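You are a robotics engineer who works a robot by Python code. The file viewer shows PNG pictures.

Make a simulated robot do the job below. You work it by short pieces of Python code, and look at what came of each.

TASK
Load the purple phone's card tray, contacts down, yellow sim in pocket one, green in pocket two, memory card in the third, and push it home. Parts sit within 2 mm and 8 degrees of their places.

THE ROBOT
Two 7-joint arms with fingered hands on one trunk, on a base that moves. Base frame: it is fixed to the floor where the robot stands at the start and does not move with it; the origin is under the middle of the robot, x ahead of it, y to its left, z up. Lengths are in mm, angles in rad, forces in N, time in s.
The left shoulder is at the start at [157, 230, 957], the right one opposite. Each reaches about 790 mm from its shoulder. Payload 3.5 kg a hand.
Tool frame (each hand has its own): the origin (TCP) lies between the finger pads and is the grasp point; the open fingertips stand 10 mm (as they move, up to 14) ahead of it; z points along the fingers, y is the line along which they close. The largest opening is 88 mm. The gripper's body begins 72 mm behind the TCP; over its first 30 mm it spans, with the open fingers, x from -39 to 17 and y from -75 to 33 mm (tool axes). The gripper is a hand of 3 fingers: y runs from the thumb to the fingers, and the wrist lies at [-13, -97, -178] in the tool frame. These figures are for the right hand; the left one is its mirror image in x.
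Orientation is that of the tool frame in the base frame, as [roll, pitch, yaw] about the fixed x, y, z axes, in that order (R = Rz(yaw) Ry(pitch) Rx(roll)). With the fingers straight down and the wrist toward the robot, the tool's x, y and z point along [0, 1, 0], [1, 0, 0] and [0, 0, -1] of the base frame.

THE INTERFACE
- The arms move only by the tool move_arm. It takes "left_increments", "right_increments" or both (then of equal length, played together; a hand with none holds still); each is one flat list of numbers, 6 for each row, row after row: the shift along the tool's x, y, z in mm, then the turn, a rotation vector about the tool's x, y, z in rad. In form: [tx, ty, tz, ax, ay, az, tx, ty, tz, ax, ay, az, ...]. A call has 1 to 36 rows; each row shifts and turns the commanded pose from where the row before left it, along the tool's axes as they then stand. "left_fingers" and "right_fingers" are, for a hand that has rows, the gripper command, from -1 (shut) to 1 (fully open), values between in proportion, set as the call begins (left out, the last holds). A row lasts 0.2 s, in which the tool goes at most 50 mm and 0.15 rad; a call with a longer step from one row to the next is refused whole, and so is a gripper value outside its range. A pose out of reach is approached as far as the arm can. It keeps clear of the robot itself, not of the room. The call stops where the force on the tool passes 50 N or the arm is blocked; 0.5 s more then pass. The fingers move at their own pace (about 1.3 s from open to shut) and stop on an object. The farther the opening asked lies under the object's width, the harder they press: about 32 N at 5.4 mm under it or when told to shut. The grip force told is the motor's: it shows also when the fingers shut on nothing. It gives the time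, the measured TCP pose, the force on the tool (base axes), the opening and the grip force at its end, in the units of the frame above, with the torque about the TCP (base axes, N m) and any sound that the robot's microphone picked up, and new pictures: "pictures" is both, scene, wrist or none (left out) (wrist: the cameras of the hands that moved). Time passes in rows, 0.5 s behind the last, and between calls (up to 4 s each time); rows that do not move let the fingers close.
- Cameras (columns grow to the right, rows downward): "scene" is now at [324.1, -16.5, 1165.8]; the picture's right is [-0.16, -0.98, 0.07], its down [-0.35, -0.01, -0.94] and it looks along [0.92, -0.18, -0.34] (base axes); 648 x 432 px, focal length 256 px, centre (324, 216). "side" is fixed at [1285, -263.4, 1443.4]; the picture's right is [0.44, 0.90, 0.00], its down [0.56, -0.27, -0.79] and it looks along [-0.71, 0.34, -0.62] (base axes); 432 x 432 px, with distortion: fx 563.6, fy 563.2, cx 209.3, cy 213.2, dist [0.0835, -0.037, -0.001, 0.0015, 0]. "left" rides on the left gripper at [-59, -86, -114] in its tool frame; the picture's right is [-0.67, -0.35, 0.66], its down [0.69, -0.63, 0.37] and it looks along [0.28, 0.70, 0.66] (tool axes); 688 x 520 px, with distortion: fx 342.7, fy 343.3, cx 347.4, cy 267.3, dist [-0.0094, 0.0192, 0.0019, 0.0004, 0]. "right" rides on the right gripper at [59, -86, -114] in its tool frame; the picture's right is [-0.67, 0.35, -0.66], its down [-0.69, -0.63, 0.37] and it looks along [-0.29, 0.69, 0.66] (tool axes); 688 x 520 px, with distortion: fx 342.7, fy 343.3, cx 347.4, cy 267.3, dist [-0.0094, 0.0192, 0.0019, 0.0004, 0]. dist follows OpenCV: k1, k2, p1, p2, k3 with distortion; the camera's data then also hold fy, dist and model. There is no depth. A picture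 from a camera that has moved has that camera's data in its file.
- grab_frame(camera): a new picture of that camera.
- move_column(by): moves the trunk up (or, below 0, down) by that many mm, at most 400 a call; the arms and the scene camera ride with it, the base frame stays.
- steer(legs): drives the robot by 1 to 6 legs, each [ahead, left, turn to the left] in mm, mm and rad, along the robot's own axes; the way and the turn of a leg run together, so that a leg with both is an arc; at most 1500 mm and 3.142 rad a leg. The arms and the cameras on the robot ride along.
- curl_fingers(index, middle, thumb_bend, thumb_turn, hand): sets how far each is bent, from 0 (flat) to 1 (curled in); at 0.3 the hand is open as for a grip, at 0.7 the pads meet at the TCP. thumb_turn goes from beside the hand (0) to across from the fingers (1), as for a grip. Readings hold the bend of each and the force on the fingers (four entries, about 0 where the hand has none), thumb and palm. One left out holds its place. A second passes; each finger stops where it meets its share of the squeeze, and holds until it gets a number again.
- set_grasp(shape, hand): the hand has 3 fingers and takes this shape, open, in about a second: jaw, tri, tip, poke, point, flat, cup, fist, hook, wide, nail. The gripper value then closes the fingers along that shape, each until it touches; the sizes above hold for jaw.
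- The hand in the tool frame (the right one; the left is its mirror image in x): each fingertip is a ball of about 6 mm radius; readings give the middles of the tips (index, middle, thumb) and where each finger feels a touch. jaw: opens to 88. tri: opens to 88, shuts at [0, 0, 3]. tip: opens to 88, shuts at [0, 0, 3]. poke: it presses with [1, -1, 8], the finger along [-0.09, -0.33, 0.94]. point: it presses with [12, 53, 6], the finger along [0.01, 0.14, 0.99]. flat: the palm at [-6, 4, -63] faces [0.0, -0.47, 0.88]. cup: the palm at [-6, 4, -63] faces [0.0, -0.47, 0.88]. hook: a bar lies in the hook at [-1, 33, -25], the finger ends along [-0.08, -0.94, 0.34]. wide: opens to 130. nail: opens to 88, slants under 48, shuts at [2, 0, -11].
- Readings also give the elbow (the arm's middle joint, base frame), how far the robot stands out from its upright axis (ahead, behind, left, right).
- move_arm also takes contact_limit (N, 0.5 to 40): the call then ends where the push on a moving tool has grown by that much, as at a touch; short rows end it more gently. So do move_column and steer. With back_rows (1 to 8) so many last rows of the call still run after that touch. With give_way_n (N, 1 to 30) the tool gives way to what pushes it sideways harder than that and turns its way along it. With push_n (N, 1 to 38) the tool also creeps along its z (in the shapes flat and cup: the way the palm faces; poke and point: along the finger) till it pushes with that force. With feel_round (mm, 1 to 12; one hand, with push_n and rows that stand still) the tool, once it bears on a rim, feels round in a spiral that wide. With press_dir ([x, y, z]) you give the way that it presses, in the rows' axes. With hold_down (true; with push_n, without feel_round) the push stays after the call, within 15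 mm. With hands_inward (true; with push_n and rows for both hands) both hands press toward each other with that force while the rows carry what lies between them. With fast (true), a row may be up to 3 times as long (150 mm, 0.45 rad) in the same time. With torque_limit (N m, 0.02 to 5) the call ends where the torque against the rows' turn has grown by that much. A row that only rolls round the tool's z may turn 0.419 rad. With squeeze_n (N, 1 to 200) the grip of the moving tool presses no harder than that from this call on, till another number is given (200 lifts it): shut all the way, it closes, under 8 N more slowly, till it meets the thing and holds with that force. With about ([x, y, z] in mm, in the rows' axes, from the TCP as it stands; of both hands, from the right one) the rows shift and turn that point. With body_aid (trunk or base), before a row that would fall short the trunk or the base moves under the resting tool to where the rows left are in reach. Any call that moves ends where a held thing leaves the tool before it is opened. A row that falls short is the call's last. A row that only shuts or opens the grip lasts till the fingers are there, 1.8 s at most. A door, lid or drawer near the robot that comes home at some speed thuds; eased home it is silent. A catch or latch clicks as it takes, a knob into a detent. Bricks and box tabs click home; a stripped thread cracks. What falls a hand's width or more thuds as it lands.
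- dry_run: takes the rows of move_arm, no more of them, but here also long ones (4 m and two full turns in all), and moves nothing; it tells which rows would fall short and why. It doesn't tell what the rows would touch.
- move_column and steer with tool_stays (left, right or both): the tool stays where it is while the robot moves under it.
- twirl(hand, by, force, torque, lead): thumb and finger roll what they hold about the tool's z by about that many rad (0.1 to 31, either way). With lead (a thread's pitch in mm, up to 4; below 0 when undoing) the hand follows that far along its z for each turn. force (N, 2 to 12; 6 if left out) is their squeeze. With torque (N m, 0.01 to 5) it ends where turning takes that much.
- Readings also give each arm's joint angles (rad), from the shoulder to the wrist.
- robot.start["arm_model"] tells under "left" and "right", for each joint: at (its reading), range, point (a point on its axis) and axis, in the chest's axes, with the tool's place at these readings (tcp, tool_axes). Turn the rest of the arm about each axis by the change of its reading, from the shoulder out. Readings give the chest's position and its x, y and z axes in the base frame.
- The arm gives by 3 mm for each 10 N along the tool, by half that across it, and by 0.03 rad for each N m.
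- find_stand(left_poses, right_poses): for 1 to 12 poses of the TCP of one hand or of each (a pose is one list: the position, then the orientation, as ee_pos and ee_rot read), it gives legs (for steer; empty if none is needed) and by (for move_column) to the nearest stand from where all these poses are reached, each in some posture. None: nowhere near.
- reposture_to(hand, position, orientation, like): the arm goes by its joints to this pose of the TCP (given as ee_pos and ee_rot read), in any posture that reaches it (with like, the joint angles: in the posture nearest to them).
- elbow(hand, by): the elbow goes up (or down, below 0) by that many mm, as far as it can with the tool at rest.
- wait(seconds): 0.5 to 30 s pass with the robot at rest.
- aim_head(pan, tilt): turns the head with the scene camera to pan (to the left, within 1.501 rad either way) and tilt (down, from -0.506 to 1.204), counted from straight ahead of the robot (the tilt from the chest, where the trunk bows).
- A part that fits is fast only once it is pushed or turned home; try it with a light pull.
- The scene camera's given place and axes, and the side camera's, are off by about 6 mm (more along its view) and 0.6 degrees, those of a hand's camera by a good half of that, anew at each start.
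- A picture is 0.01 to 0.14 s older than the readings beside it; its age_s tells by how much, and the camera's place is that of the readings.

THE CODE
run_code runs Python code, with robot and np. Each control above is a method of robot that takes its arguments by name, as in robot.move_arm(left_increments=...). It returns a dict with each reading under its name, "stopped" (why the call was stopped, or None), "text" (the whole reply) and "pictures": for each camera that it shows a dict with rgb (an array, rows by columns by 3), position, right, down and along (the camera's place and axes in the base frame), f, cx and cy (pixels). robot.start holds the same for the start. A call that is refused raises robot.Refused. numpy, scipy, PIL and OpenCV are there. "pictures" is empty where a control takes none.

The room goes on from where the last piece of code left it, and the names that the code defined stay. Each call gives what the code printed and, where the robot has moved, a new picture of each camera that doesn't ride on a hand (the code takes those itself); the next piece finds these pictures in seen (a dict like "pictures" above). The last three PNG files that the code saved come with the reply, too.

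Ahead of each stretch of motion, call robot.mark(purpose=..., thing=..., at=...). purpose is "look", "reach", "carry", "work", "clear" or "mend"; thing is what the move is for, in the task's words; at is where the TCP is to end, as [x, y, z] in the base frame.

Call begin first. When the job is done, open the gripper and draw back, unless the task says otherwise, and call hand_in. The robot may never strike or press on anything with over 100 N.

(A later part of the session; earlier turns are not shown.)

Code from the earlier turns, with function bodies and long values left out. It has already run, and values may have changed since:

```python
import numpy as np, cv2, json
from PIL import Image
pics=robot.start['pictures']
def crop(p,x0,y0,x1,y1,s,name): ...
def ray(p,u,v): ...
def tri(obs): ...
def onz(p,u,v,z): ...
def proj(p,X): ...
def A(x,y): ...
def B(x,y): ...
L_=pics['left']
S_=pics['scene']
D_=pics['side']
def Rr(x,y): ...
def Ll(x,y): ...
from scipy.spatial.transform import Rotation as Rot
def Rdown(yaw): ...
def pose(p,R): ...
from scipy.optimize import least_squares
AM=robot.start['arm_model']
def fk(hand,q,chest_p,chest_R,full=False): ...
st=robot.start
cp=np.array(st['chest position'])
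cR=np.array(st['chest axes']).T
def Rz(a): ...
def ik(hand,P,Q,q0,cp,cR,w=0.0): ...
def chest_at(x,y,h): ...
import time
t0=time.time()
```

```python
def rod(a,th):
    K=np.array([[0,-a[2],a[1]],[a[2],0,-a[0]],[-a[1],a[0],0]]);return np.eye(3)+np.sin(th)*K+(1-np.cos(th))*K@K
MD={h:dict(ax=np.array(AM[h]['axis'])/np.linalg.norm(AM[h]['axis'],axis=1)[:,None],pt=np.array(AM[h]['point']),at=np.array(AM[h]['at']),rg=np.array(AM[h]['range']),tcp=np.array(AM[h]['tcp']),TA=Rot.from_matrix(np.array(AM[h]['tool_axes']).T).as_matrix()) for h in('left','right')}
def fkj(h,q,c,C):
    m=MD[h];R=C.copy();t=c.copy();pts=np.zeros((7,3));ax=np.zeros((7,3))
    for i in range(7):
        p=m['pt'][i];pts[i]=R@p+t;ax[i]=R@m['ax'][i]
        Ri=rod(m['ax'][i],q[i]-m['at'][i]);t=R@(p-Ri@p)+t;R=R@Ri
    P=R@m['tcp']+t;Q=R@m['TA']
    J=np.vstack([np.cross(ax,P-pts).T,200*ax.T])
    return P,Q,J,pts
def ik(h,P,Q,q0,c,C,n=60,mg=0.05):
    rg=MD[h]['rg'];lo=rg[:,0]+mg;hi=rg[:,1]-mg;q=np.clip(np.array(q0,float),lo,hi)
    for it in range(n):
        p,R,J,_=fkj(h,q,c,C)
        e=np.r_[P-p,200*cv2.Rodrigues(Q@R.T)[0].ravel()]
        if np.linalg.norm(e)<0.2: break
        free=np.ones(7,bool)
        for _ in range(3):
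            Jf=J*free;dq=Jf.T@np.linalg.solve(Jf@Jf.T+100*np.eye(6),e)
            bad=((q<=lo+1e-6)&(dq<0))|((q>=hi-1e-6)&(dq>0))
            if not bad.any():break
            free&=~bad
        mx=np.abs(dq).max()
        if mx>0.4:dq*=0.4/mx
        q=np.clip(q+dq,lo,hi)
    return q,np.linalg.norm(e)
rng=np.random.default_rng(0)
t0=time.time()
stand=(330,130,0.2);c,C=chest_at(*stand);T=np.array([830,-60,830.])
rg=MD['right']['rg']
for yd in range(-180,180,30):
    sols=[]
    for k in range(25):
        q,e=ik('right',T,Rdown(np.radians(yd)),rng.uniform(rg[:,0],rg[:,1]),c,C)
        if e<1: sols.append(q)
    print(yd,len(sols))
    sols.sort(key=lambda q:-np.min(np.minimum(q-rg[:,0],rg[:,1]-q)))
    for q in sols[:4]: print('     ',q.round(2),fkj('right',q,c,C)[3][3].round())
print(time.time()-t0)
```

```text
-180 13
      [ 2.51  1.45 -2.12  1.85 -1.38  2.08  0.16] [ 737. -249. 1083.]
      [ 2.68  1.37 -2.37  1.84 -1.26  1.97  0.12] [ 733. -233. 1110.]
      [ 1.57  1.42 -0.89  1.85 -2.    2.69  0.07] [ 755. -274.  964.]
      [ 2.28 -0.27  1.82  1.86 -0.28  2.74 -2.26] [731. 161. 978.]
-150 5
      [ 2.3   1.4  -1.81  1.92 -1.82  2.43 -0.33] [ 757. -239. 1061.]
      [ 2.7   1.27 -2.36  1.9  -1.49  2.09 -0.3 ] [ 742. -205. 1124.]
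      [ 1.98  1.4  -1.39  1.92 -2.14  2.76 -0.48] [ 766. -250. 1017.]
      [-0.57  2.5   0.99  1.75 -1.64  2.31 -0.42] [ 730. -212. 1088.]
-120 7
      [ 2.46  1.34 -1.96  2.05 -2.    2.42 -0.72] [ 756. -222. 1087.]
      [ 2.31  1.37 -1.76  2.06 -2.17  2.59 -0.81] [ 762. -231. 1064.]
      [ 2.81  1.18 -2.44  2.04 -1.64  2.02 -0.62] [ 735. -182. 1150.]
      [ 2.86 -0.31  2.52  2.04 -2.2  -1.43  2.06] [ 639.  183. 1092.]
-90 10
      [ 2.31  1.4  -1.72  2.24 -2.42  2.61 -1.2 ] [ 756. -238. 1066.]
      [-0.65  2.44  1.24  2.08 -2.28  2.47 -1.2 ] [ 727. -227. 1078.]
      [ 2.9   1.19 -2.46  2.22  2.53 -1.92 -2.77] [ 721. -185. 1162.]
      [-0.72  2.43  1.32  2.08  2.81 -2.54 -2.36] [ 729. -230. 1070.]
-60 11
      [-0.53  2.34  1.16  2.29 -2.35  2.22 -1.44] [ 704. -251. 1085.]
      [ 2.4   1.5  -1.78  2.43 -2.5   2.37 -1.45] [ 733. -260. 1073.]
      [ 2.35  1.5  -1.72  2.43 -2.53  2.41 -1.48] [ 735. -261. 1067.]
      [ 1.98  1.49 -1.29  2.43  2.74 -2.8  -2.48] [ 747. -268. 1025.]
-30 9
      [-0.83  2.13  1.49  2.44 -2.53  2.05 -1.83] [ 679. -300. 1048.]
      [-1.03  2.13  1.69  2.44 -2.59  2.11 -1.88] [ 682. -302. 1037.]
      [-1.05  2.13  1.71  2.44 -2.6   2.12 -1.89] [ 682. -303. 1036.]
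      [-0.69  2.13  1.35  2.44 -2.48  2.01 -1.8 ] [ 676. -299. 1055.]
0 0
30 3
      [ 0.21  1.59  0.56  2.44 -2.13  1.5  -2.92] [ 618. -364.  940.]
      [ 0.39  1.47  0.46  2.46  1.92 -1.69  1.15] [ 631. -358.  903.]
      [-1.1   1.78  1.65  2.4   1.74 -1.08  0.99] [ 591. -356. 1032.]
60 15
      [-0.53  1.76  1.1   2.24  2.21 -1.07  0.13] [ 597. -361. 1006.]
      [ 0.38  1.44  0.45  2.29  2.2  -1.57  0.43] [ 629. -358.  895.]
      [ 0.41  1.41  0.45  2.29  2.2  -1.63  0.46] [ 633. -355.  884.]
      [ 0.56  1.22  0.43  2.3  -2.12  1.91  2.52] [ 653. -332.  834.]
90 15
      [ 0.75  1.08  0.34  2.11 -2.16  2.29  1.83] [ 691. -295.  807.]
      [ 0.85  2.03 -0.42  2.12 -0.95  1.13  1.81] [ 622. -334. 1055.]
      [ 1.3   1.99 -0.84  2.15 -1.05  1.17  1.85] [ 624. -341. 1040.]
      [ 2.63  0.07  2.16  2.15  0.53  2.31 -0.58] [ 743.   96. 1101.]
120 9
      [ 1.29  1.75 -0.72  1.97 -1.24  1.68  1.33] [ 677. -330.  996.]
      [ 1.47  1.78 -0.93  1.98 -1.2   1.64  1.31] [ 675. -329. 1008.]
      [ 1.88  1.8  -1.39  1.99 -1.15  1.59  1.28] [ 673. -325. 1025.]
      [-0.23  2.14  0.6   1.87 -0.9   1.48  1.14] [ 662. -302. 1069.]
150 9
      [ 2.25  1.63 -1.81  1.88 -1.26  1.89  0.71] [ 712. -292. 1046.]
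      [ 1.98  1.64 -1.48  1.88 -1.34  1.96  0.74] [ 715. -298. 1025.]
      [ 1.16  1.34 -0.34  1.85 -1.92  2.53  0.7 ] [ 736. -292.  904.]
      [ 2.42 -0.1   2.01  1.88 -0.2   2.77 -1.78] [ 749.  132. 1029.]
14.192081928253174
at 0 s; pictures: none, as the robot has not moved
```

```python
def ikm(h,P,Q,q0,c,C):
    # IK with null-space drift toward joint margins
    rg=MD[h]['rg'];q,e=ik(h,P,Q,q0,c,C)
    for it in range(6):
        p,R,J,_=fkj(h,q,c,C)
        g=1/(q-rg[:,0]+0.02)**2-1/(rg[:,1]-q+0.02)**2
        N=np.eye(7)-np.linalg.pinv(J)@J;d=N@g
        n=np.linalg.norm(d)
        if n<0.05:break
        q2,e2=ik(h,P,Q,q+d/n*min(0.08,n*0.05),c,C)
        if e2<max(e,1):q,e=q2,e2
    return q,e
for stand in [(150,60,0.1),(200,80,0.2),(200,130,0.0),(230,100,0.34),(200,30,0.1)]:
    c,C=chest_at(*stand)
    print(stand)
    for q0 in ([1.29,1.75,-0.72,1.97,-1.24,1.68,1.33],[0.6,1.2,0.3,1.5,2.2,-1.6,-0.4]):
      for T in (np.array([800,-50,830.]),np.array([880,-100,830.]),np.array([895,10,866.])):
        q,e=ikm('right',T,Rdown(np.radians(110)),q0,c,C)
        res=[]
        for sg in(-1,1):
            qq=q.copy();last=None
            for k in range(1,20):
                yd=110+sg*15*k
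                qq,e2=ikm('right',T,Rdown(np.radians(yd)),qq,c,C)
                if e2>1.5:break
                last=yd
            res.append(last)
        print('   ',T,q.round(2),round(e,1),fkj('right',q,c,C)[3][3].round(),res)
```

```text
(150, 60, 0.1)
    [800. -50. 830.] [ 1.77  1.03 -1.    1.2  -1.63  1.88  1.34] 0.1 [ 606. -287.  953.] [35, 395]
    [ 880. -100.  830.] [ 2.02  0.68 -1.34  0.17 -1.73  2.29  0.54] 4.2 [ 634. -169.  979.] [None, None]
    [895.  10. 866.] [ 2.15  0.7  -1.56  0.54 -1.22  1.85  1.06] 28.6 [ 628. -167. 1015.] [None, None]
    [800. -50. 830.] [ 1.59  0.86 -0.53  1.19  2.57 -2.22 -0.32] 0.1 [ 612. -264.  897.] [-85, 125]
    [ 880. -100.  830.] [ 1.95  0.62 -0.26  0.19  2.16 -2.47 -0.78] 4.2 [ 634. -172.  980.] [-85, None]
    [895.  10. 866.] [ 1.93  0.32  0.68  0.48  1.28 -2.59 -0.56] 38.4 [ 632. -113.  952.] [None, None]
(200, 80, 0.2)
    [800. -50. 830.] [ 1.51  1.37 -0.8   1.61 -1.53  1.77  1.51] 0.0 [ 631. -319.  949.] [35, 395]
    [ 880. -100.  830.] [ 1.7   1.26 -1.    1.11 -1.63  2.02  1.07] 0.1 [ 658. -282.  962.] [20, 380]
    [895.  10. 866.] [ 1.89  1.01 -1.05  0.97 -1.66  1.99  1.24] 0.2 [ 692. -206.  978.] [35, 140]
    [800. -50. 830.] [ 1.31  1.18 -0.4   1.6   2.65 -2.07 -0.27] 0.0 [ 640. -301.  892.] [-70, None]
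    [ 880. -100.  830.] [ 1.48  1.07 -0.42  1.09  2.72 -2.4  -0.38] 0.1 [ 667. -262.  905.] [-85, None]
    [895.  10. 866.] [ 1.7   0.84 -0.49  0.96  2.58 -2.35 -0.29] 0.2 [ 699. -182.  928.] [-85, 125]
(200, 130, 0.0)
    [800. -50. 830.] [ 1.72  1.11 -0.97  1.37 -1.6   1.89  1.33] 0.1 [ 605. -283.  951.] [35, 395]
    [ 880. -100.  830.] [ 1.94  0.9  -1.24  0.67 -1.68  2.18  0.75] 0.0 [ 641. -215.  977.] [20, None]
    [895.  10. 866.] [ 2.1   0.59 -1.28  0.37 -1.69  2.2   0.8 ] 0.1 [ 659. -115.  998.] [35, None]
    [800. -50. 830.] [ 1.54  0.95 -0.56  1.37  2.67 -2.21 -0.33] 0.0 [ 613. -264.  896.] [-85, None]
    [ 880. -100.  830.] [ 1.76  0.77 -0.53  0.66  2.65 -2.55 -0.52] 0.0 [ 647. -199.  935.] [-100, None]
    [895.  10. 866.] [ 1.99  0.49 -0.4   0.36  2.36 -2.48 -0.56] 0.1 [ 661. -105.  979.] [-85, None]
(230, 100, 0.34)
    [800. -50. 830.] [ 1.16  1.82 -0.66  1.84 -1.19  1.55  1.45] 0.1 [ 621. -317. 1006.] [50, 395]
    [ 880. -100.  830.] [ 1.34  1.64 -0.79  1.4  -1.43  1.91  1.12] 0.0 [ 660. -293.  977.] [35, 380]
    [895.  10. 866.] [ 1.62  1.4  -0.85  1.37 -1.57  1.91  1.39] 0.1 [ 711. -234.  970.] [35, 395]
    [800. -50. 830.] [ 0.77  1.43  0.06  1.82  2.75 -2.   -0.31] 0.1 [ 643. -309.  898.] [-55, None]
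    [ 880. -100.  830.] [ 1.02  1.37 -0.1   1.39  2.81 -2.29 -0.39] 2.9 [ 673. -280.  900.] [-70, None]
    [895.  10. 866.] [ 1.39  1.2  -0.35  1.35  2.72 -2.25 -0.21] 0.1 [ 724. -213.  912.] [-70, None]
(200, 30, 0.1)
    [800. -50. 830.] [ 1.7   1.08 -0.92  1.49 -1.61  1.75  1.6 ] 0.1 [ 647. -335.  943.] [35, 395]
    [ 880. -100.  830.] [ 1.84  0.98 -1.07  0.98 -1.65  1.97  1.15] 0.2 [ 664. -298.  962.] [35, 140]
    [895.  10. 866.] [ 2.04  0.66 -1.14  0.64 -1.67  1.99  1.18] 0.1 [ 683. -193.  989.] [35, None]
    [800. -50. 830.] [ 1.53  0.92 -0.57  1.49  2.53 -2.04 -0.23] 0.0 [ 652. -314.  890.] [-70, 125]
    [ 880. -100.  830.] [ 1.65  0.81 -0.5   0.97  2.57 -2.34 -0.39] 0.1 [ 670. -276.  909.] [-85, 125]
    [895.  10. 866.] [ 1.9   0.52 -0.46  0.63  2.36 -2.31 -0.41] 0.2 [ 685. -172.  952.] [-70, None]
at 0 s; pictures: none, as the robot has not moved
```

```python
print(onz(D_,200,150,0),onz(D_,300,205,0))
robot.mark(purpose="reach",thing="card tray",at=[697,72,1114])
r=robot.steer(legs=[[245,60,0.34]])
print(r['text'])
```

```text
[-836.97953387  716.35799219    0.        ] [-254.67957189  908.96148811    0.        ]
t: 2.6
left_ee_pos: [666.5, 459.1, 1083.4]
left_ee_rot: [-3.139, -0.001, 1.904]
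left_wrist_force: [0.3, 0.1, 0.3]
left_wrist_torque: [-0.03, -0.02, -0.01]
left_width: 87.9
left_grip_force: 0.0
left_shape: jaw
left_bend: [0.3, 0.3, 0.3, 0.97]
left_finger forces: [0.0, 0.0, 0.0, 0.1, 0.1, 0.0]
left_fingertips: [[-4.5, 48.6, 1.8], [9.2, 50.3, 3.2], [0.2, -49.9, 1.1]]
left_joint angles: [2.447, 1.379, -1.058, 1.826, 2.487, -2.281, 1.841]
left_elbow: [406.0, 614.2, 1104.9]
right_ee_pos: [702.8, 69.1, 1114.0]
right_ee_rot: [-3.14, 0.001, 1.903]
right_wrist_force: [-0.2, -0.4, 0.4]
right_wrist_torque: [-0.01, -0.01, -0.02]
right_width: 87.7
right_grip_force: 0.2
right_shape: jaw
right_bend: [0.3, 0.3, 0.3, 0.97]
right_finger forces: [0.0, 0.1, 0.0, 0.0, 0.0, 0.1]
right_fingertips: [[4.8, 49.2, 1.9], [-8.6, 50.1, 3.4], [0.2, -49.0, 1.5]]
right_joint angles: [2.773, 1.426, -1.192, 1.955, -2.152, 2.402, -2.866]
right_elbow: [647.4, -214.5, 1142.4]
trunk travel left (down, up): [-50.0, 404.0]
robot x, y, heading: [233.4, 98.6, 0.333]
stands out: [587.0, 247.0, 502.0, 502.0]
chest position: [330.8, 132.4, 947.0]
chest axes: [[0.8588, 0.2958, -0.4184], [-0.3256, 0.9455, 0.0001], [0.3956, 0.1362, 0.9083]]
head pan, tilt: [-0.176, -0.077]
at 3 s; pictures: scene, side
```

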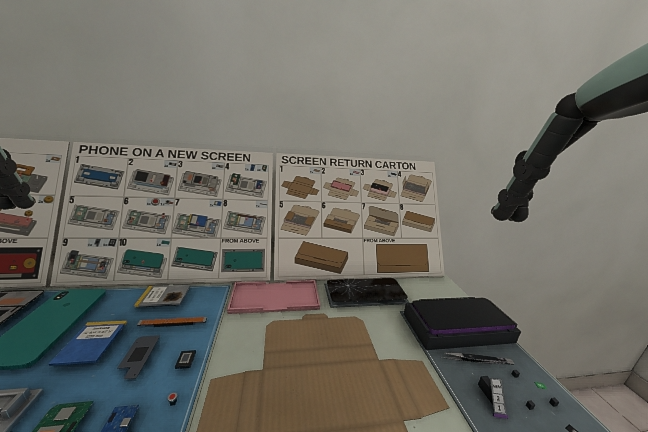

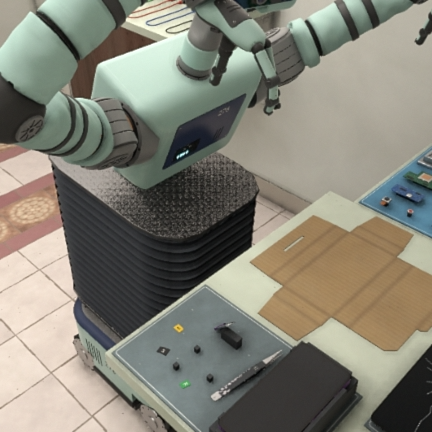

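```python
LOG=[]
def rd(r,h='right'):
    return np.array(r[h+'_ee_pos']),Rot.from_euler('xyz',r[h+'_ee_rot']).as_matrix()
def grab(cam='right'):
    g=robot.grab_frame(camera=cam);return g
g=grab('right');print(g.keys());print(g['text'])
g1=g['pictures']['right'];gl=grab('left')['pictures']['left']
Image.fromarray(g1['rgb']).save('r.png');Image.fromarray(gl['rgb']).save('l.png')
S1=seen['scene']
crop(S1,390,285,600,432,5,'a.png')
cur=r
```

```text
dict_keys(['stopped', 'text', 'taken', 'pictures'])
taken
at 3 s; pictures: r.png, l.png, a.png
```

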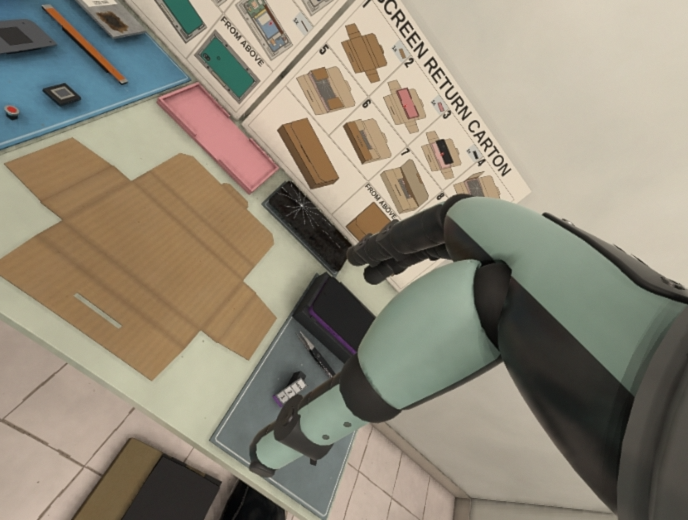

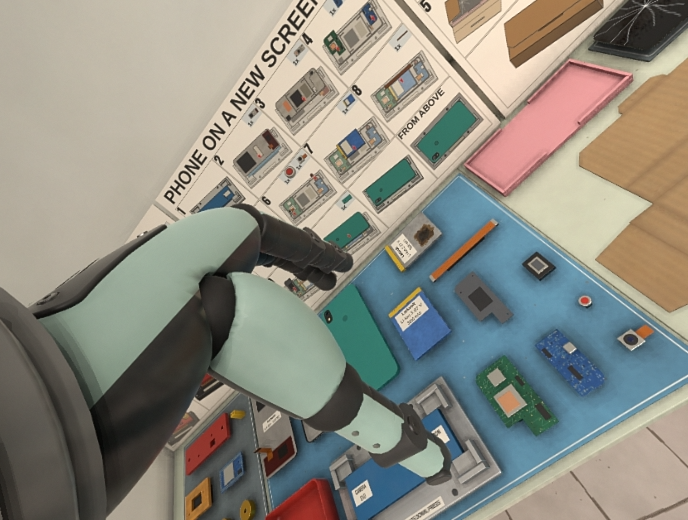

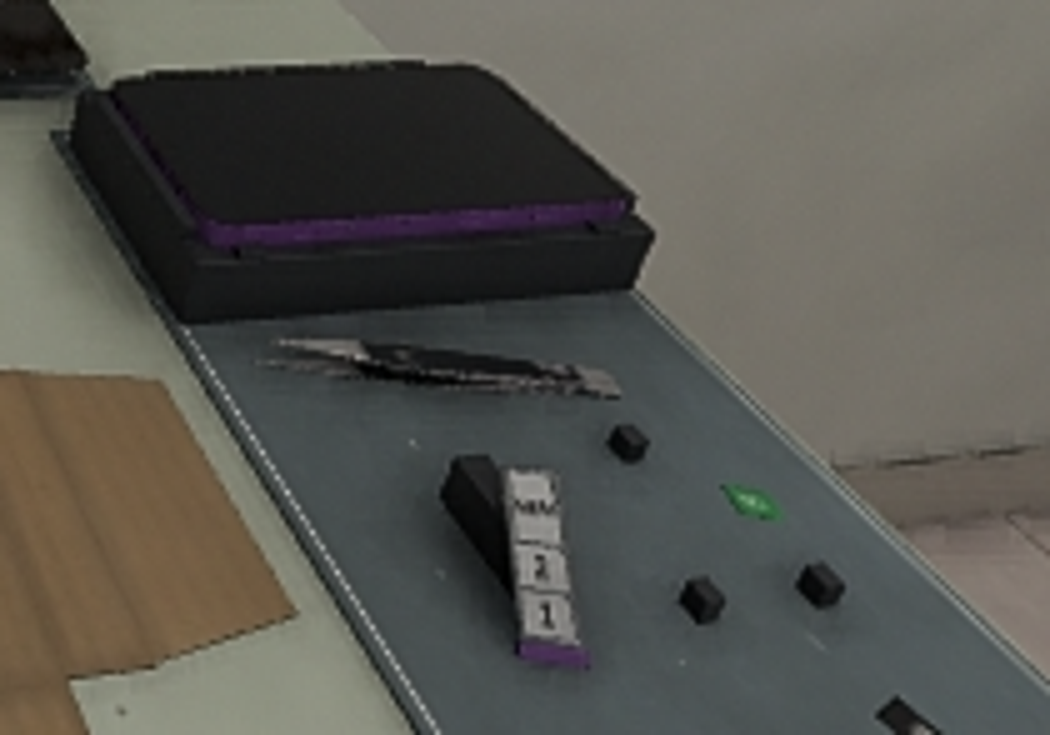

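```python
from scipy.spatial.transform import Slerp
def rows_from(p0,R0,way,vmax=40,wmax=0.14,ease=True):
    """way: list of (p,R). straight segments, returns flat rows in tool axes"""
    rows=[];p=np.array(p0,float);R=R0.copy()
    for w in way:
        p1,R1=np.array(w[0],float),w[1]
        v=w[2] if len(w)>2 else vmax
        rv=Rot.from_matrix(R.T@R1).as_rotvec()
        n=max(1,int(np.ceil(max(np.linalg.norm(p1-p)/v,np.linalg.norm(rv)/wmax)-1e-6)))
        dp=(p1-p)/n;dR=Rot.from_rotvec(rv/n).as_matrix()
        for i in range(n):
            rows.append(np.r_[R.T@dp,rv/n]);R=R@dR
        p=p1
    return np.array(rows)
def flat(rows): return [float(x) for x in np.array(rows).ravel()]
def show(r,h='right'):
    p,R=rd(r,h)
    print('t',r['t'],'stop',r['stopped'],'| pos',p,'yaw',round(np.degrees(np.arctan2(R[1,1],R[0,1])),1),'z',R[:,2].round(3),'| F',r[h+'_wrist_force'],'w',r[h+'_width'],'g',r[h+'_grip_force'])
    print('   tips',r[h+'_fingertips'],'ff',r[h+'_finger forces'],'q',r[h+'_joint angles'])
    known=('t:','left_','right_','trunk','robot x','stands','chest','head')
    ex=[l for l in r['text'].split('\n') if not l.startswith(known)]
    if ex: print('   ',ex)
D=np.radians
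p,R=rd(cur)
way=[([770,10,1020],Rdown(D(-70))),([825,-30,955],Rdown(D(-160))),([795,-45,915],Rdown(D(-250)))]
rows=rows_from(p,R,way);print(len(rows))
print(robot.dry_run(right_increments=flat(rows))['text'])
```

```text
36
right hand would fall short: row 8, 9, 10, 11, 12, 13, 14, 16 (row 8: joint 1, 6 at its end (1 is at the shoulder); short by 4.0 mm and 0.07 rad; another posture of the arm reaches the last pose; with body_aid the robot looks for a place from which the rows are in reach)
right fingertips at the last pose, as now bent (base frame): [[773.0, -1.0, 915.0], [786.0, 5.0, 914.0], [811.0, -93.0, 916.0]]
at 3 s; pictures: scene, side
```

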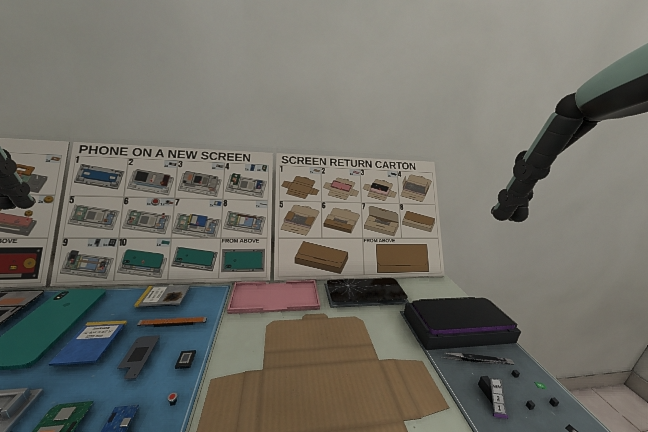

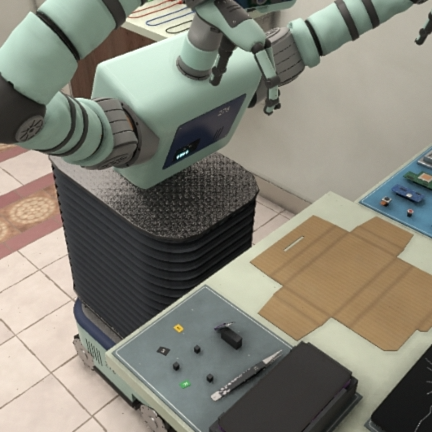

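```python
for way in ([([790,-20,970],Rdown(D(-40))),([815,-50,940],Rdown(D(-100))),([820,-50,925],Rdown(D(-170))),([795,-45,910],Rdown(D(-250)))],
            [([790,-40,950],Rdown(D(-30))),([815,-60,925],Rdown(D(-100))),([820,-50,915],Rdown(D(-170))),([795,-45,910],Rdown(D(-250)))]):
    rows=rows_from(p,R,way,vmax=48,wmax=0.148);print(len(rows))
    print(robot.dry_run(right_increments=flat(rows[:36]))['text'])
```

```text
34
every row is in reach
right fingertips at the last pose, as now bent (base frame): [[773.0, -1.0, 909.0], [786.0, 5.0, 908.0], [811.0, -92.0, 910.0]]
34
every row is in reach
right fingertips at the last pose, as now bent (base frame): [[773.0, -1.0, 909.0], [786.0, 5.0, 908.0], [811.0, -92.0, 910.0]]
at 3 s; pictures: scene, side
```

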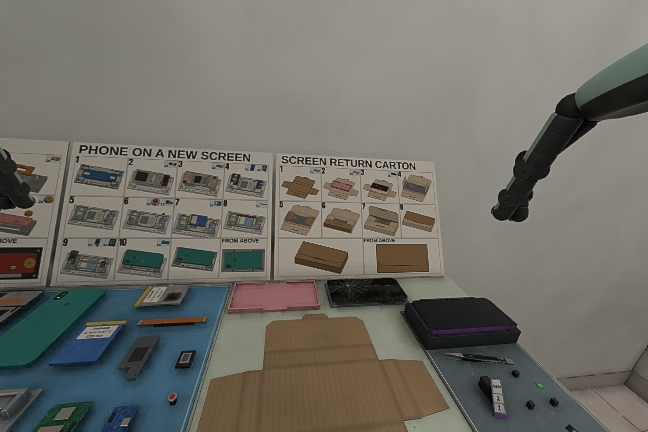

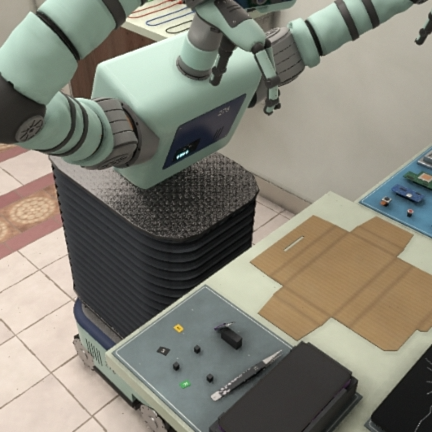

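```python
VIEWS=[]
def snap(r,name=None,h='right'):
    p=r['pictures'].get(h) if r.get('pictures') else None
    if p is None: p=grab(h)['pictures'][h]
    p=dict(p);p['tcp'],p['R']=rd(r,h);p['tips']=np.array(r[h+'_fingertips']);p['w']=r[h+'_width'];p['bend']=r[h+'_bend']
    VIEWS.append(p)
    if name: Image.fromarray(p['rgb']).resize((1376,1040),Image.BICUBIC).save(name)
    print('view',len(VIEWS)-1)
    return p
def gv(w): return float(np.clip(w/44-1,-1,1))
def go(way,w=None,vmax=45,wmax=0.145,extra=0,start=None,**kw):
    global cur
    p,R=start if start is not None else rd(cur)
    rows=rows_from(p,R,way,vmax,wmax)
    if extra: rows=np.vstack([rows,np.zeros((extra,6))])
    if w is not None: kw['right_fingers']=gv(w)
    cur=robot.move_arm(right_increments=flat(rows),**kw);show(cur);return cur
robot.mark(purpose="reach",thing="card tray",at=[795,-45,910])
cur=robot.set_grasp(shape='nail',hand='right');show(cur)
go([([790,-20,970],Rdown(D(-40))),([802,-35,950],Rdown(D(-70)))],w=28)
v=snap(cur,'r.png')
```

```text
t 3.5 stop None | pos [ 703.5   69.  1114.6] yaw 19.0 z [-0.003 -0.002 -1.   ] | F [0.3, 0.3, 0.2] w 85.9 g 0.0
   tips [[0.2, 48.3, 1.6], [-6.9, -4.2, -35.7], [0.2, -49.0, 1.5]] ff [0.0, 0.0, 0.0, 0.0, 0.1, 0.0] q [2.772, 1.426, -1.192, 1.955, -2.152, 2.402, -2.866]
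t 7.1 stop None | pos [800.5 -34.6 951.6] yaw -70.2 z [-0.002  0.002 -1.   ] | F [0.2, -0.7, 0.4] w 28.1 g 0.1
   tips [[0.0, 19.7, -10.6], [-6.9, -3.5, -40.1], [0.8, -21.0, -12.3]] ff [0.1, 0.0, 0.0, 0.0, 0.1, 0.0] q [2.864, 1.44, -2.039, 2.03, -2.527, 2.731, -1.868]
    ["right joints allow a turn about the tool's z of: [4.189, -1.745]"]
view 0
at 7 s; pictures: scene, side, r.png
```

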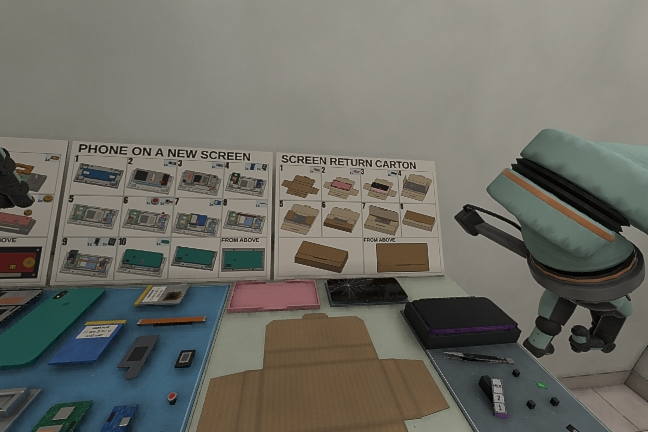

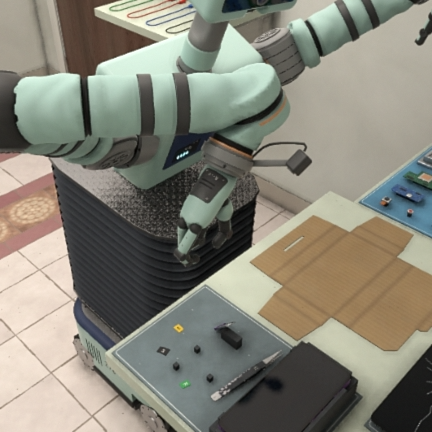

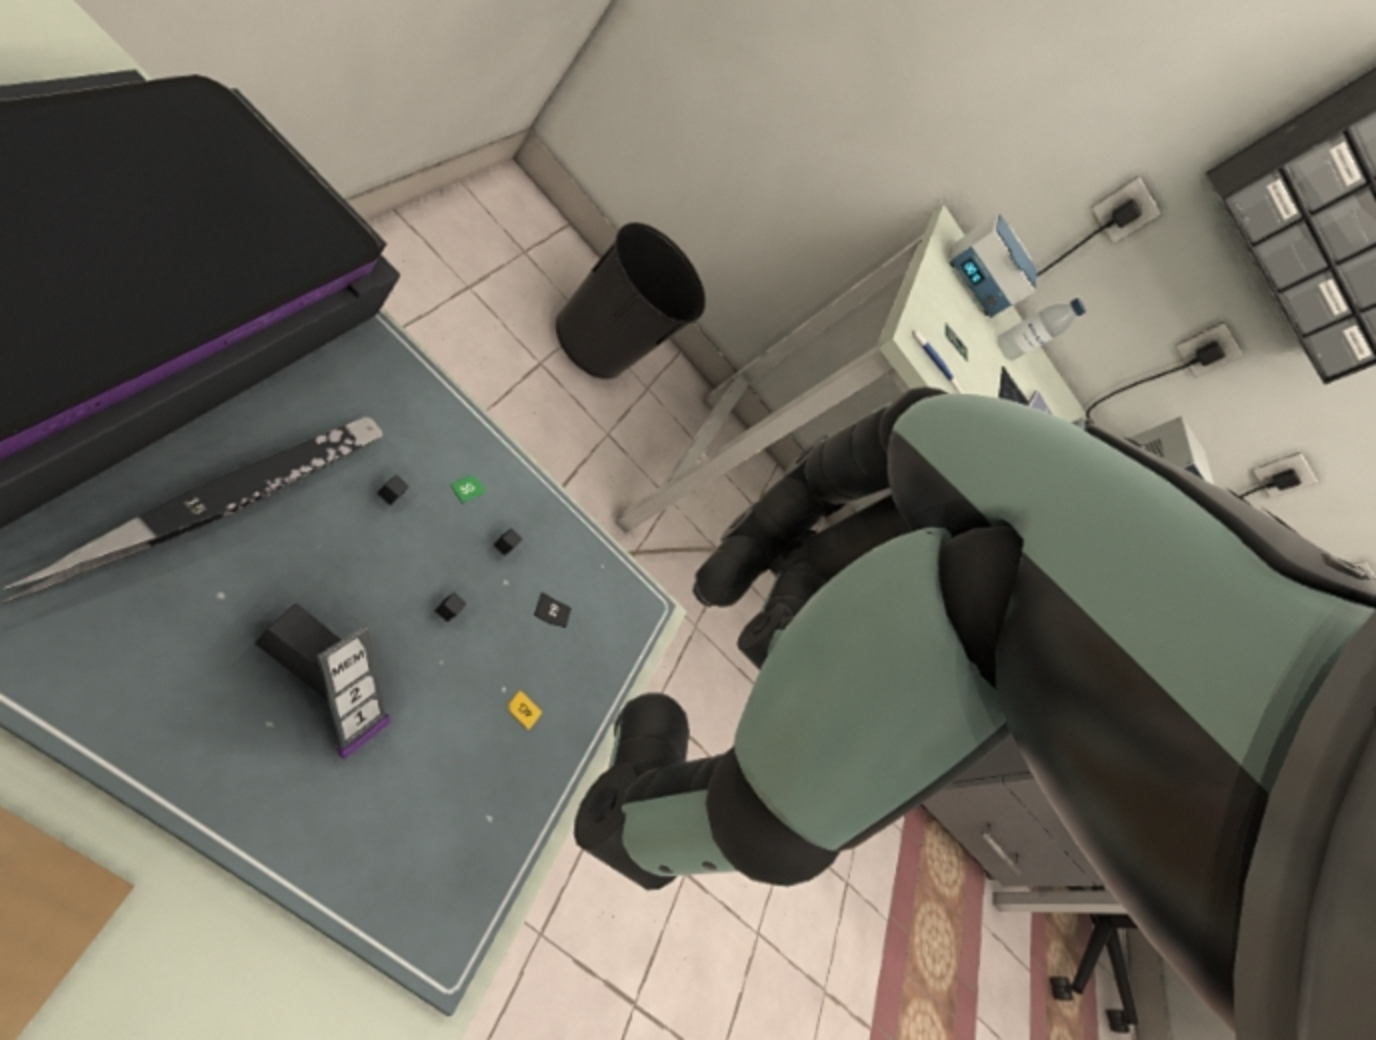

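```python
go([([815,-50,935],Rdown(D(-100))),([825,-60,912],Rdown(D(-160)))])
v=snap(cur,'r.png')
```

```text
t 9.9 stop None | pos [824.4 -59.9 910.6] yaw -159.6 z [-0.002 -0.004 -1.   ] | F [0.3, 0.1, -0.5] w 28.1 g 0.0
   tips [[0.0, 19.7, -10.6], [-6.9, -3.5, -40.1], [0.8, -21.0, -12.3]] ff [0.1, 0.0, 0.0, 0.1, 0.0, 0.0] q [2.59, 1.379, -2.105, 1.494, -2.08, 2.883, -0.815]
    ["right joints allow a turn about the tool's z of: [2.793, -3.142]"]
view 1
at 10 s; pictures: scene, side, r.png
```

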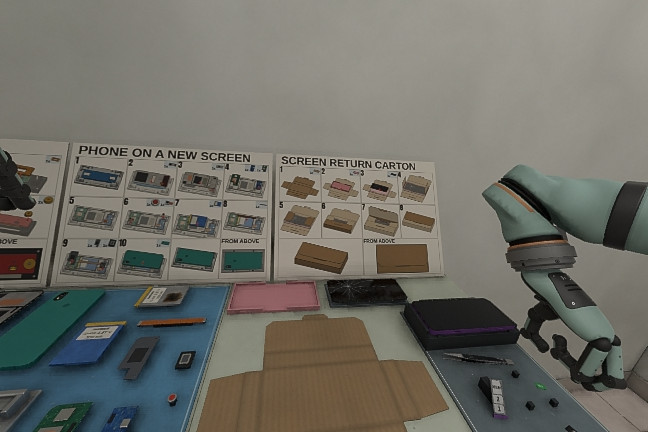

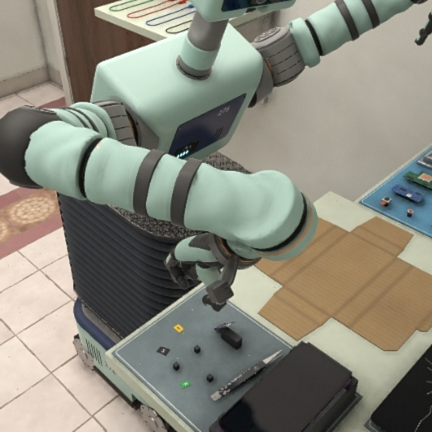

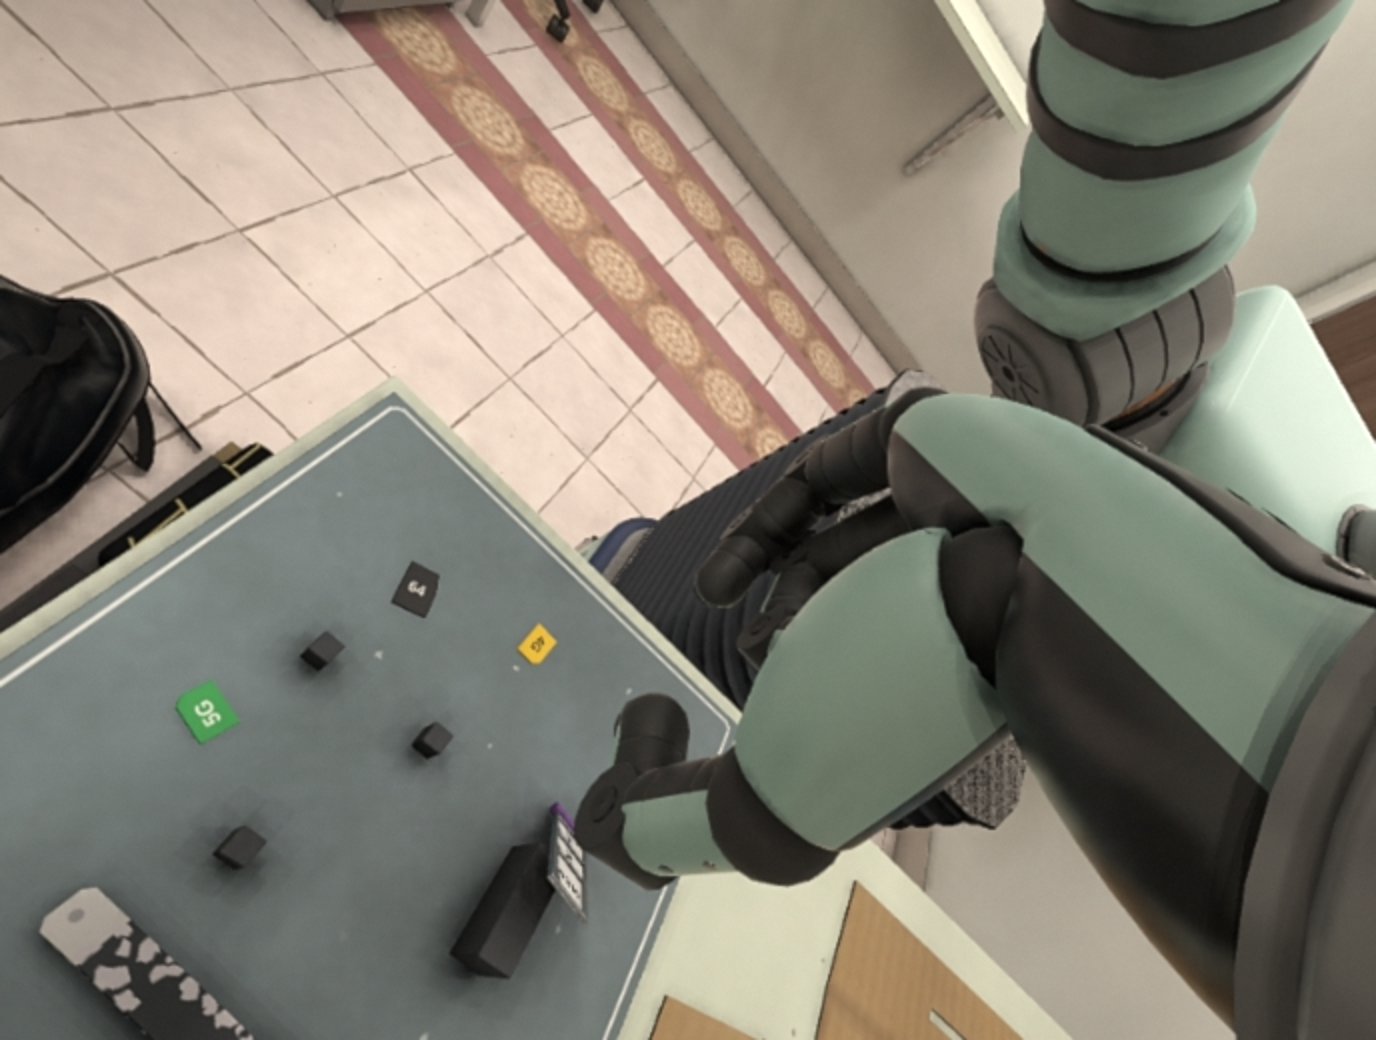

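```python
go([([812,-55,903],Rdown(D(-205)))])
v=snap(cur,'a.png')
go([([800,-40,893],Rdown(D(-250)))])
v=snap(cur,'r.png')
```

```text
t 11.5 stop None | pos [814.6 -56.4 903.5] yaw 154.7 z [ 0.001  0.006 -1.   ] | F [-0.1, 0.5, -0.5] w 28.1 g 0.0
   tips [[0.0, 19.7, -10.6], [-6.9, -3.5, -40.1], [0.8, -21.0, -12.3]] ff [0.0, 0.0, 0.1, 0.1, 0.0, 0.1] q [2.337, 1.604, -1.758, 1.55, -1.478, 2.342, 0.403]
    ["right joints allow a turn about the tool's z of: [1.92, -4.014]"]
view 2
t 13.2 stop None | pos [798.1 -38.4 891.2] yaw 109.7 z [ 0.003 -0.003 -1.   ] | F [0.4, 0.3, 0.3] w 28.1 g 0.1
   tips [[0.0, 19.7, -10.6], [-6.9, -3.5, -40.1], [0.8, -21.0, -12.3]] ff [0.0, 0.0, 0.0, 0.0, 0.1, 0.0] q [2.243, 1.855, -1.625, 1.854, -1.171, 1.642, 1.487]
    ["right joints allow a turn about the tool's z of: [1.047, -4.887]"]
view 3
at 13 s; pictures: scene, side, a.png, r.png
```

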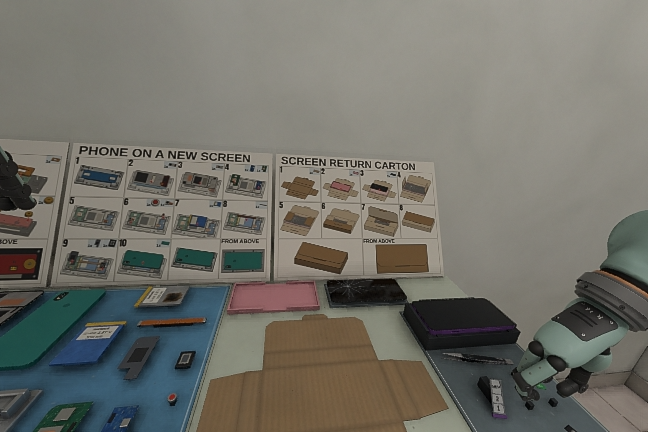

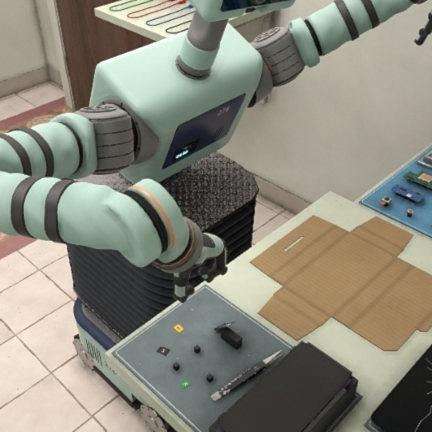

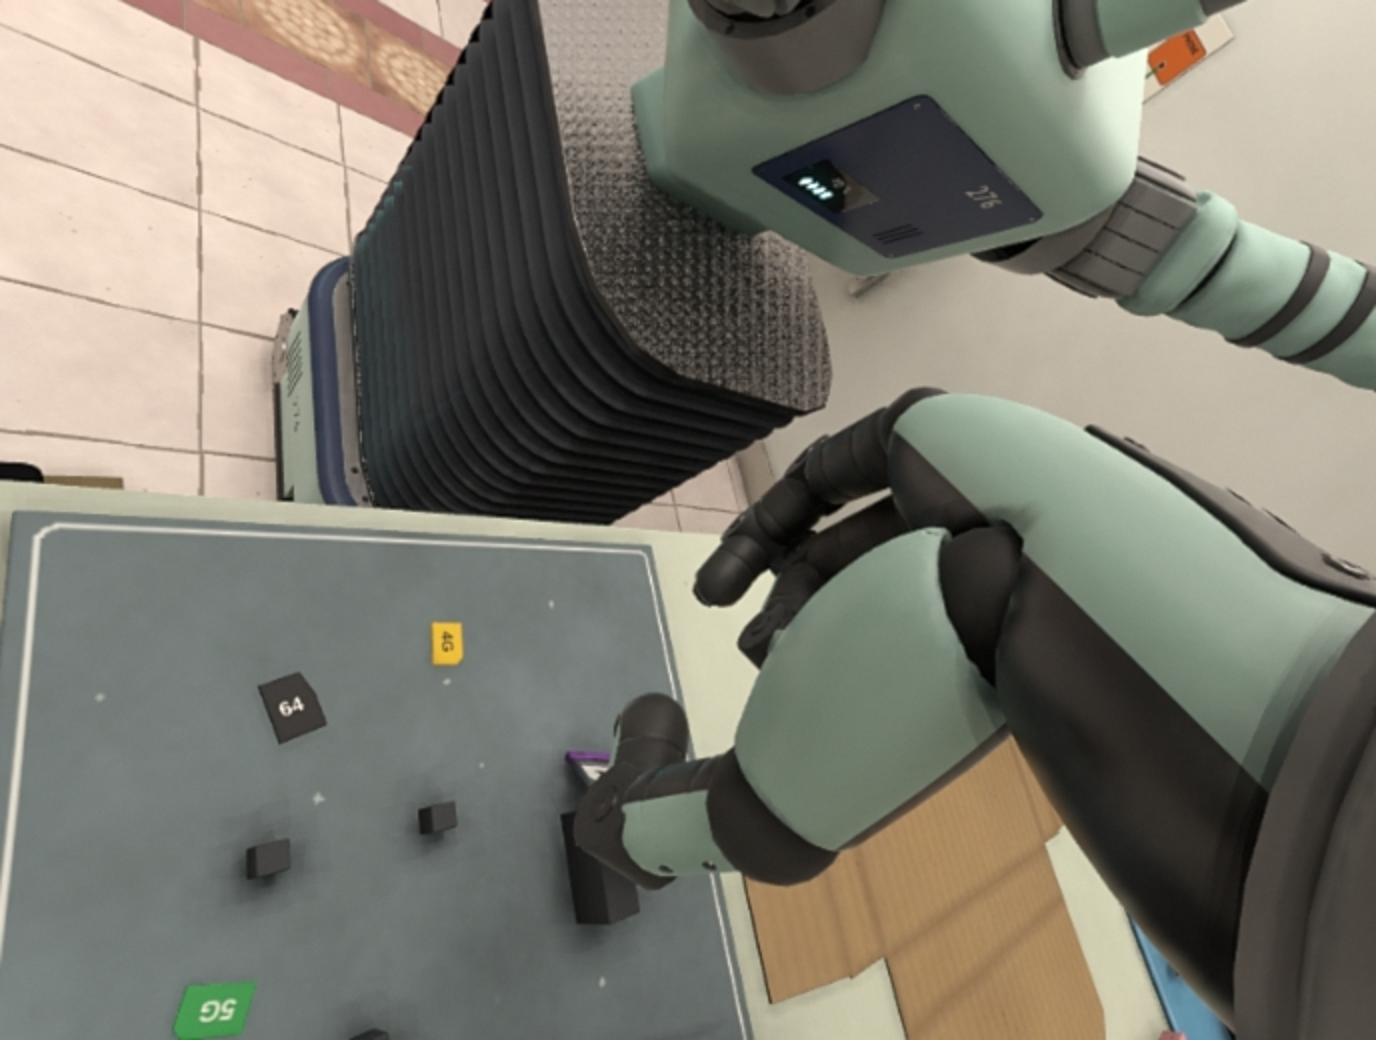

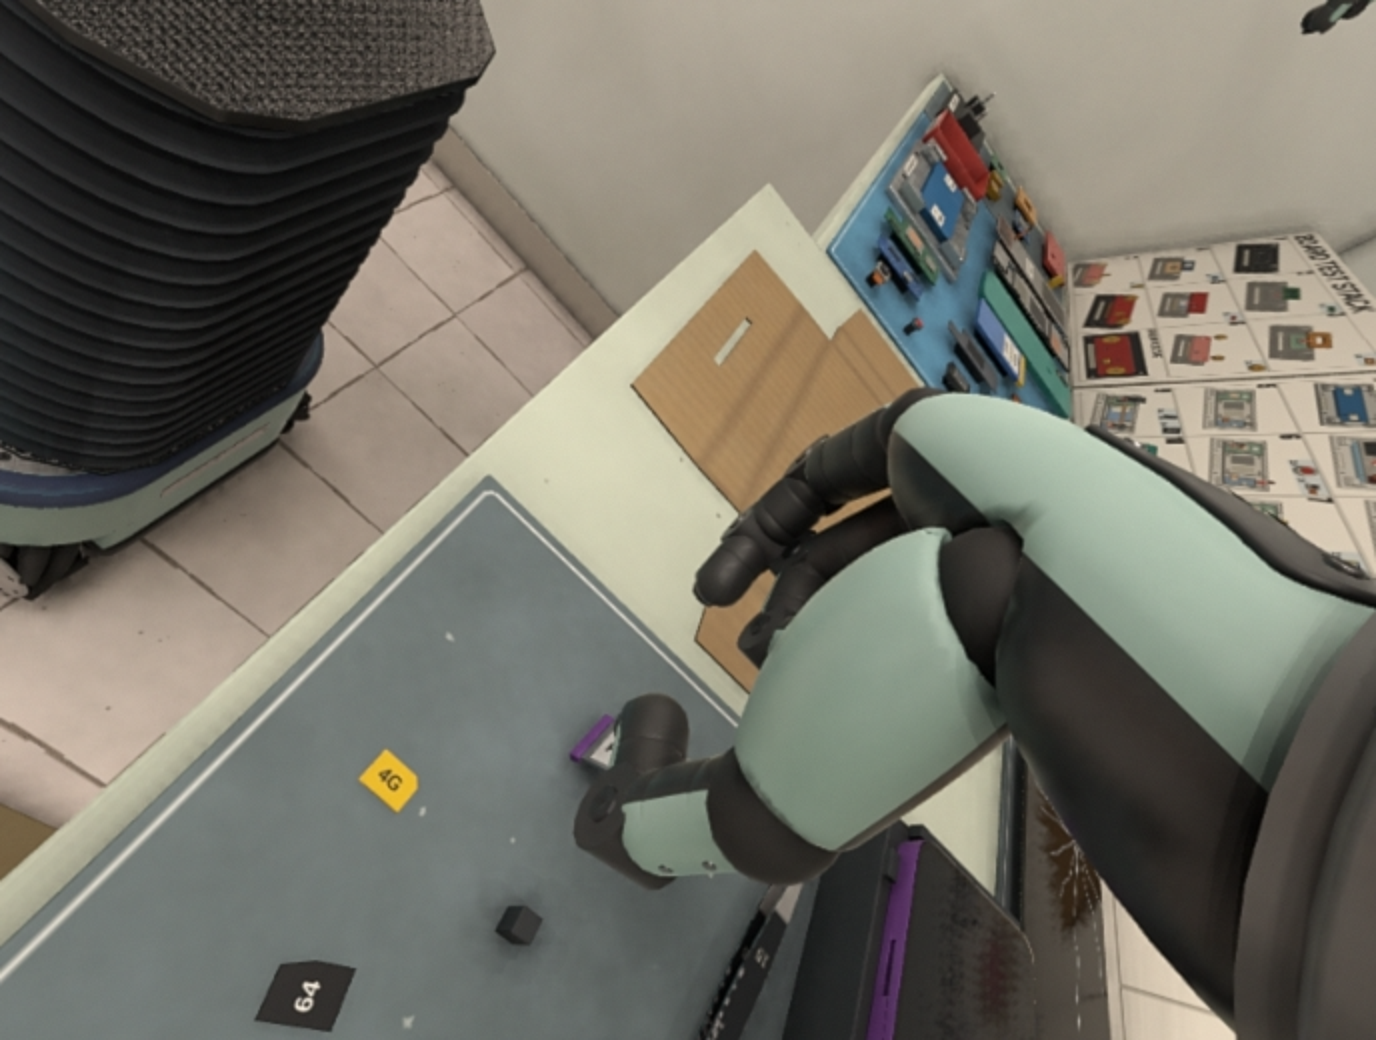

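```python
def speck(img,x2,y2,r=4):
    u,v=x2/2-0.25,y2/2-0.25
    g=img.astype(float).mean(2)
    for _ in range(3):
        iu,iv=int(round(u)),int(round(v))
        y0,y1=max(0,iv-r),min(g.shape[0],iv+r+1)
        w=g[y0:y1,iu-r:iu+r+1];bg=np.median(w);m=w-bg;m=np.clip(m-0.25*m.max(),0,None)
        yy,xx=np.mgrid[y0:y1,iu-r:iu+r+1];u=(m*xx).sum()/m.sum();v=(m*yy).sum()/m.sum()
    return u,v
F={0:dict(s1=(220,596),s2=(269,724),s3=(489,818),s4=(441,662),s5=(503,689),s6=(506,582),s7=(602,566)),
1:dict(s7=(339,494),s6=(379,655),s5=(516,668),s4=(490,745),s3=(629,691),s2=(558,929)),
2:dict(s7=(100,697),s6=(319,798),s5=(446,682),s4=(481,765),s3=(551,604),s1=(602,982)),
3:dict(s3=(449,636),s5=(422,811),s4=(512,840),s6=(408,1021))}
OBS=[(i,n,speck(VIEWS[i]['rgb'],*xy,r=3 if n=='s5' else 4)) for i in F for n,xy in F[i].items()]
for v in VIEWS:
    print((v['R'].T@(v['position']-v['tcp'])).round(2),(v['R'].T@np.column_stack([v['right'],v['down'],v['along']])).T.round(4).tolist())
for n in sorted(set(o[1] for o in OBS)):
    X,e=tri([(VIEWS[i],*uv) for i,m,uv in OBS if m==n]);print(n,X.round(1),np.round(e,1))
```

```text
[  58.28  -86.2  -112.44] [[-0.6699, 0.3481, -0.6558], [-0.6859, -0.6281, 0.3672], [-0.2842, 0.6959, 0.6596]]
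[  60.37  -87.06 -115.13] [[-0.6713, 0.3472, -0.6548], [-0.6842, -0.63, 0.3673], [-0.285, 0.6946, 0.6605]]
[  58.51  -85.94 -114.29] [[-0.669, 0.3476, -0.6568], [-0.6861, -0.6287, 0.3659], [-0.2858, 0.6955, 0.6592]]
[  58.89  -86.07 -112.91] [[-0.6694, 0.3509, -0.6548], [-0.687, -0.6279, 0.3657], [-0.2828, 0.6947, 0.6614]]
s1 [879.3  -6.1 816.5] [0.5 0.5]
s2 [8.363e+02 7.000e-01 8.162e+02] [0.8 0.8]
s3 [767.6 -41.5 816.2] [1.7 1.  0.5 0.7]
s4 [824.6 -56.3 815.9] [1.3 1.  0.4 0.7]
s5 [803.  -72.2 816.1] [1.5 1.1 0.4 0.7]
s6 [839.4 -98.  815.8] [1.3 1.1 0.3 0.7]
s7 [ 824.8 -147.9  816.5] [1.4 1.3 0.4]
at 13 s; pictures: none, as the robot has not moved
```

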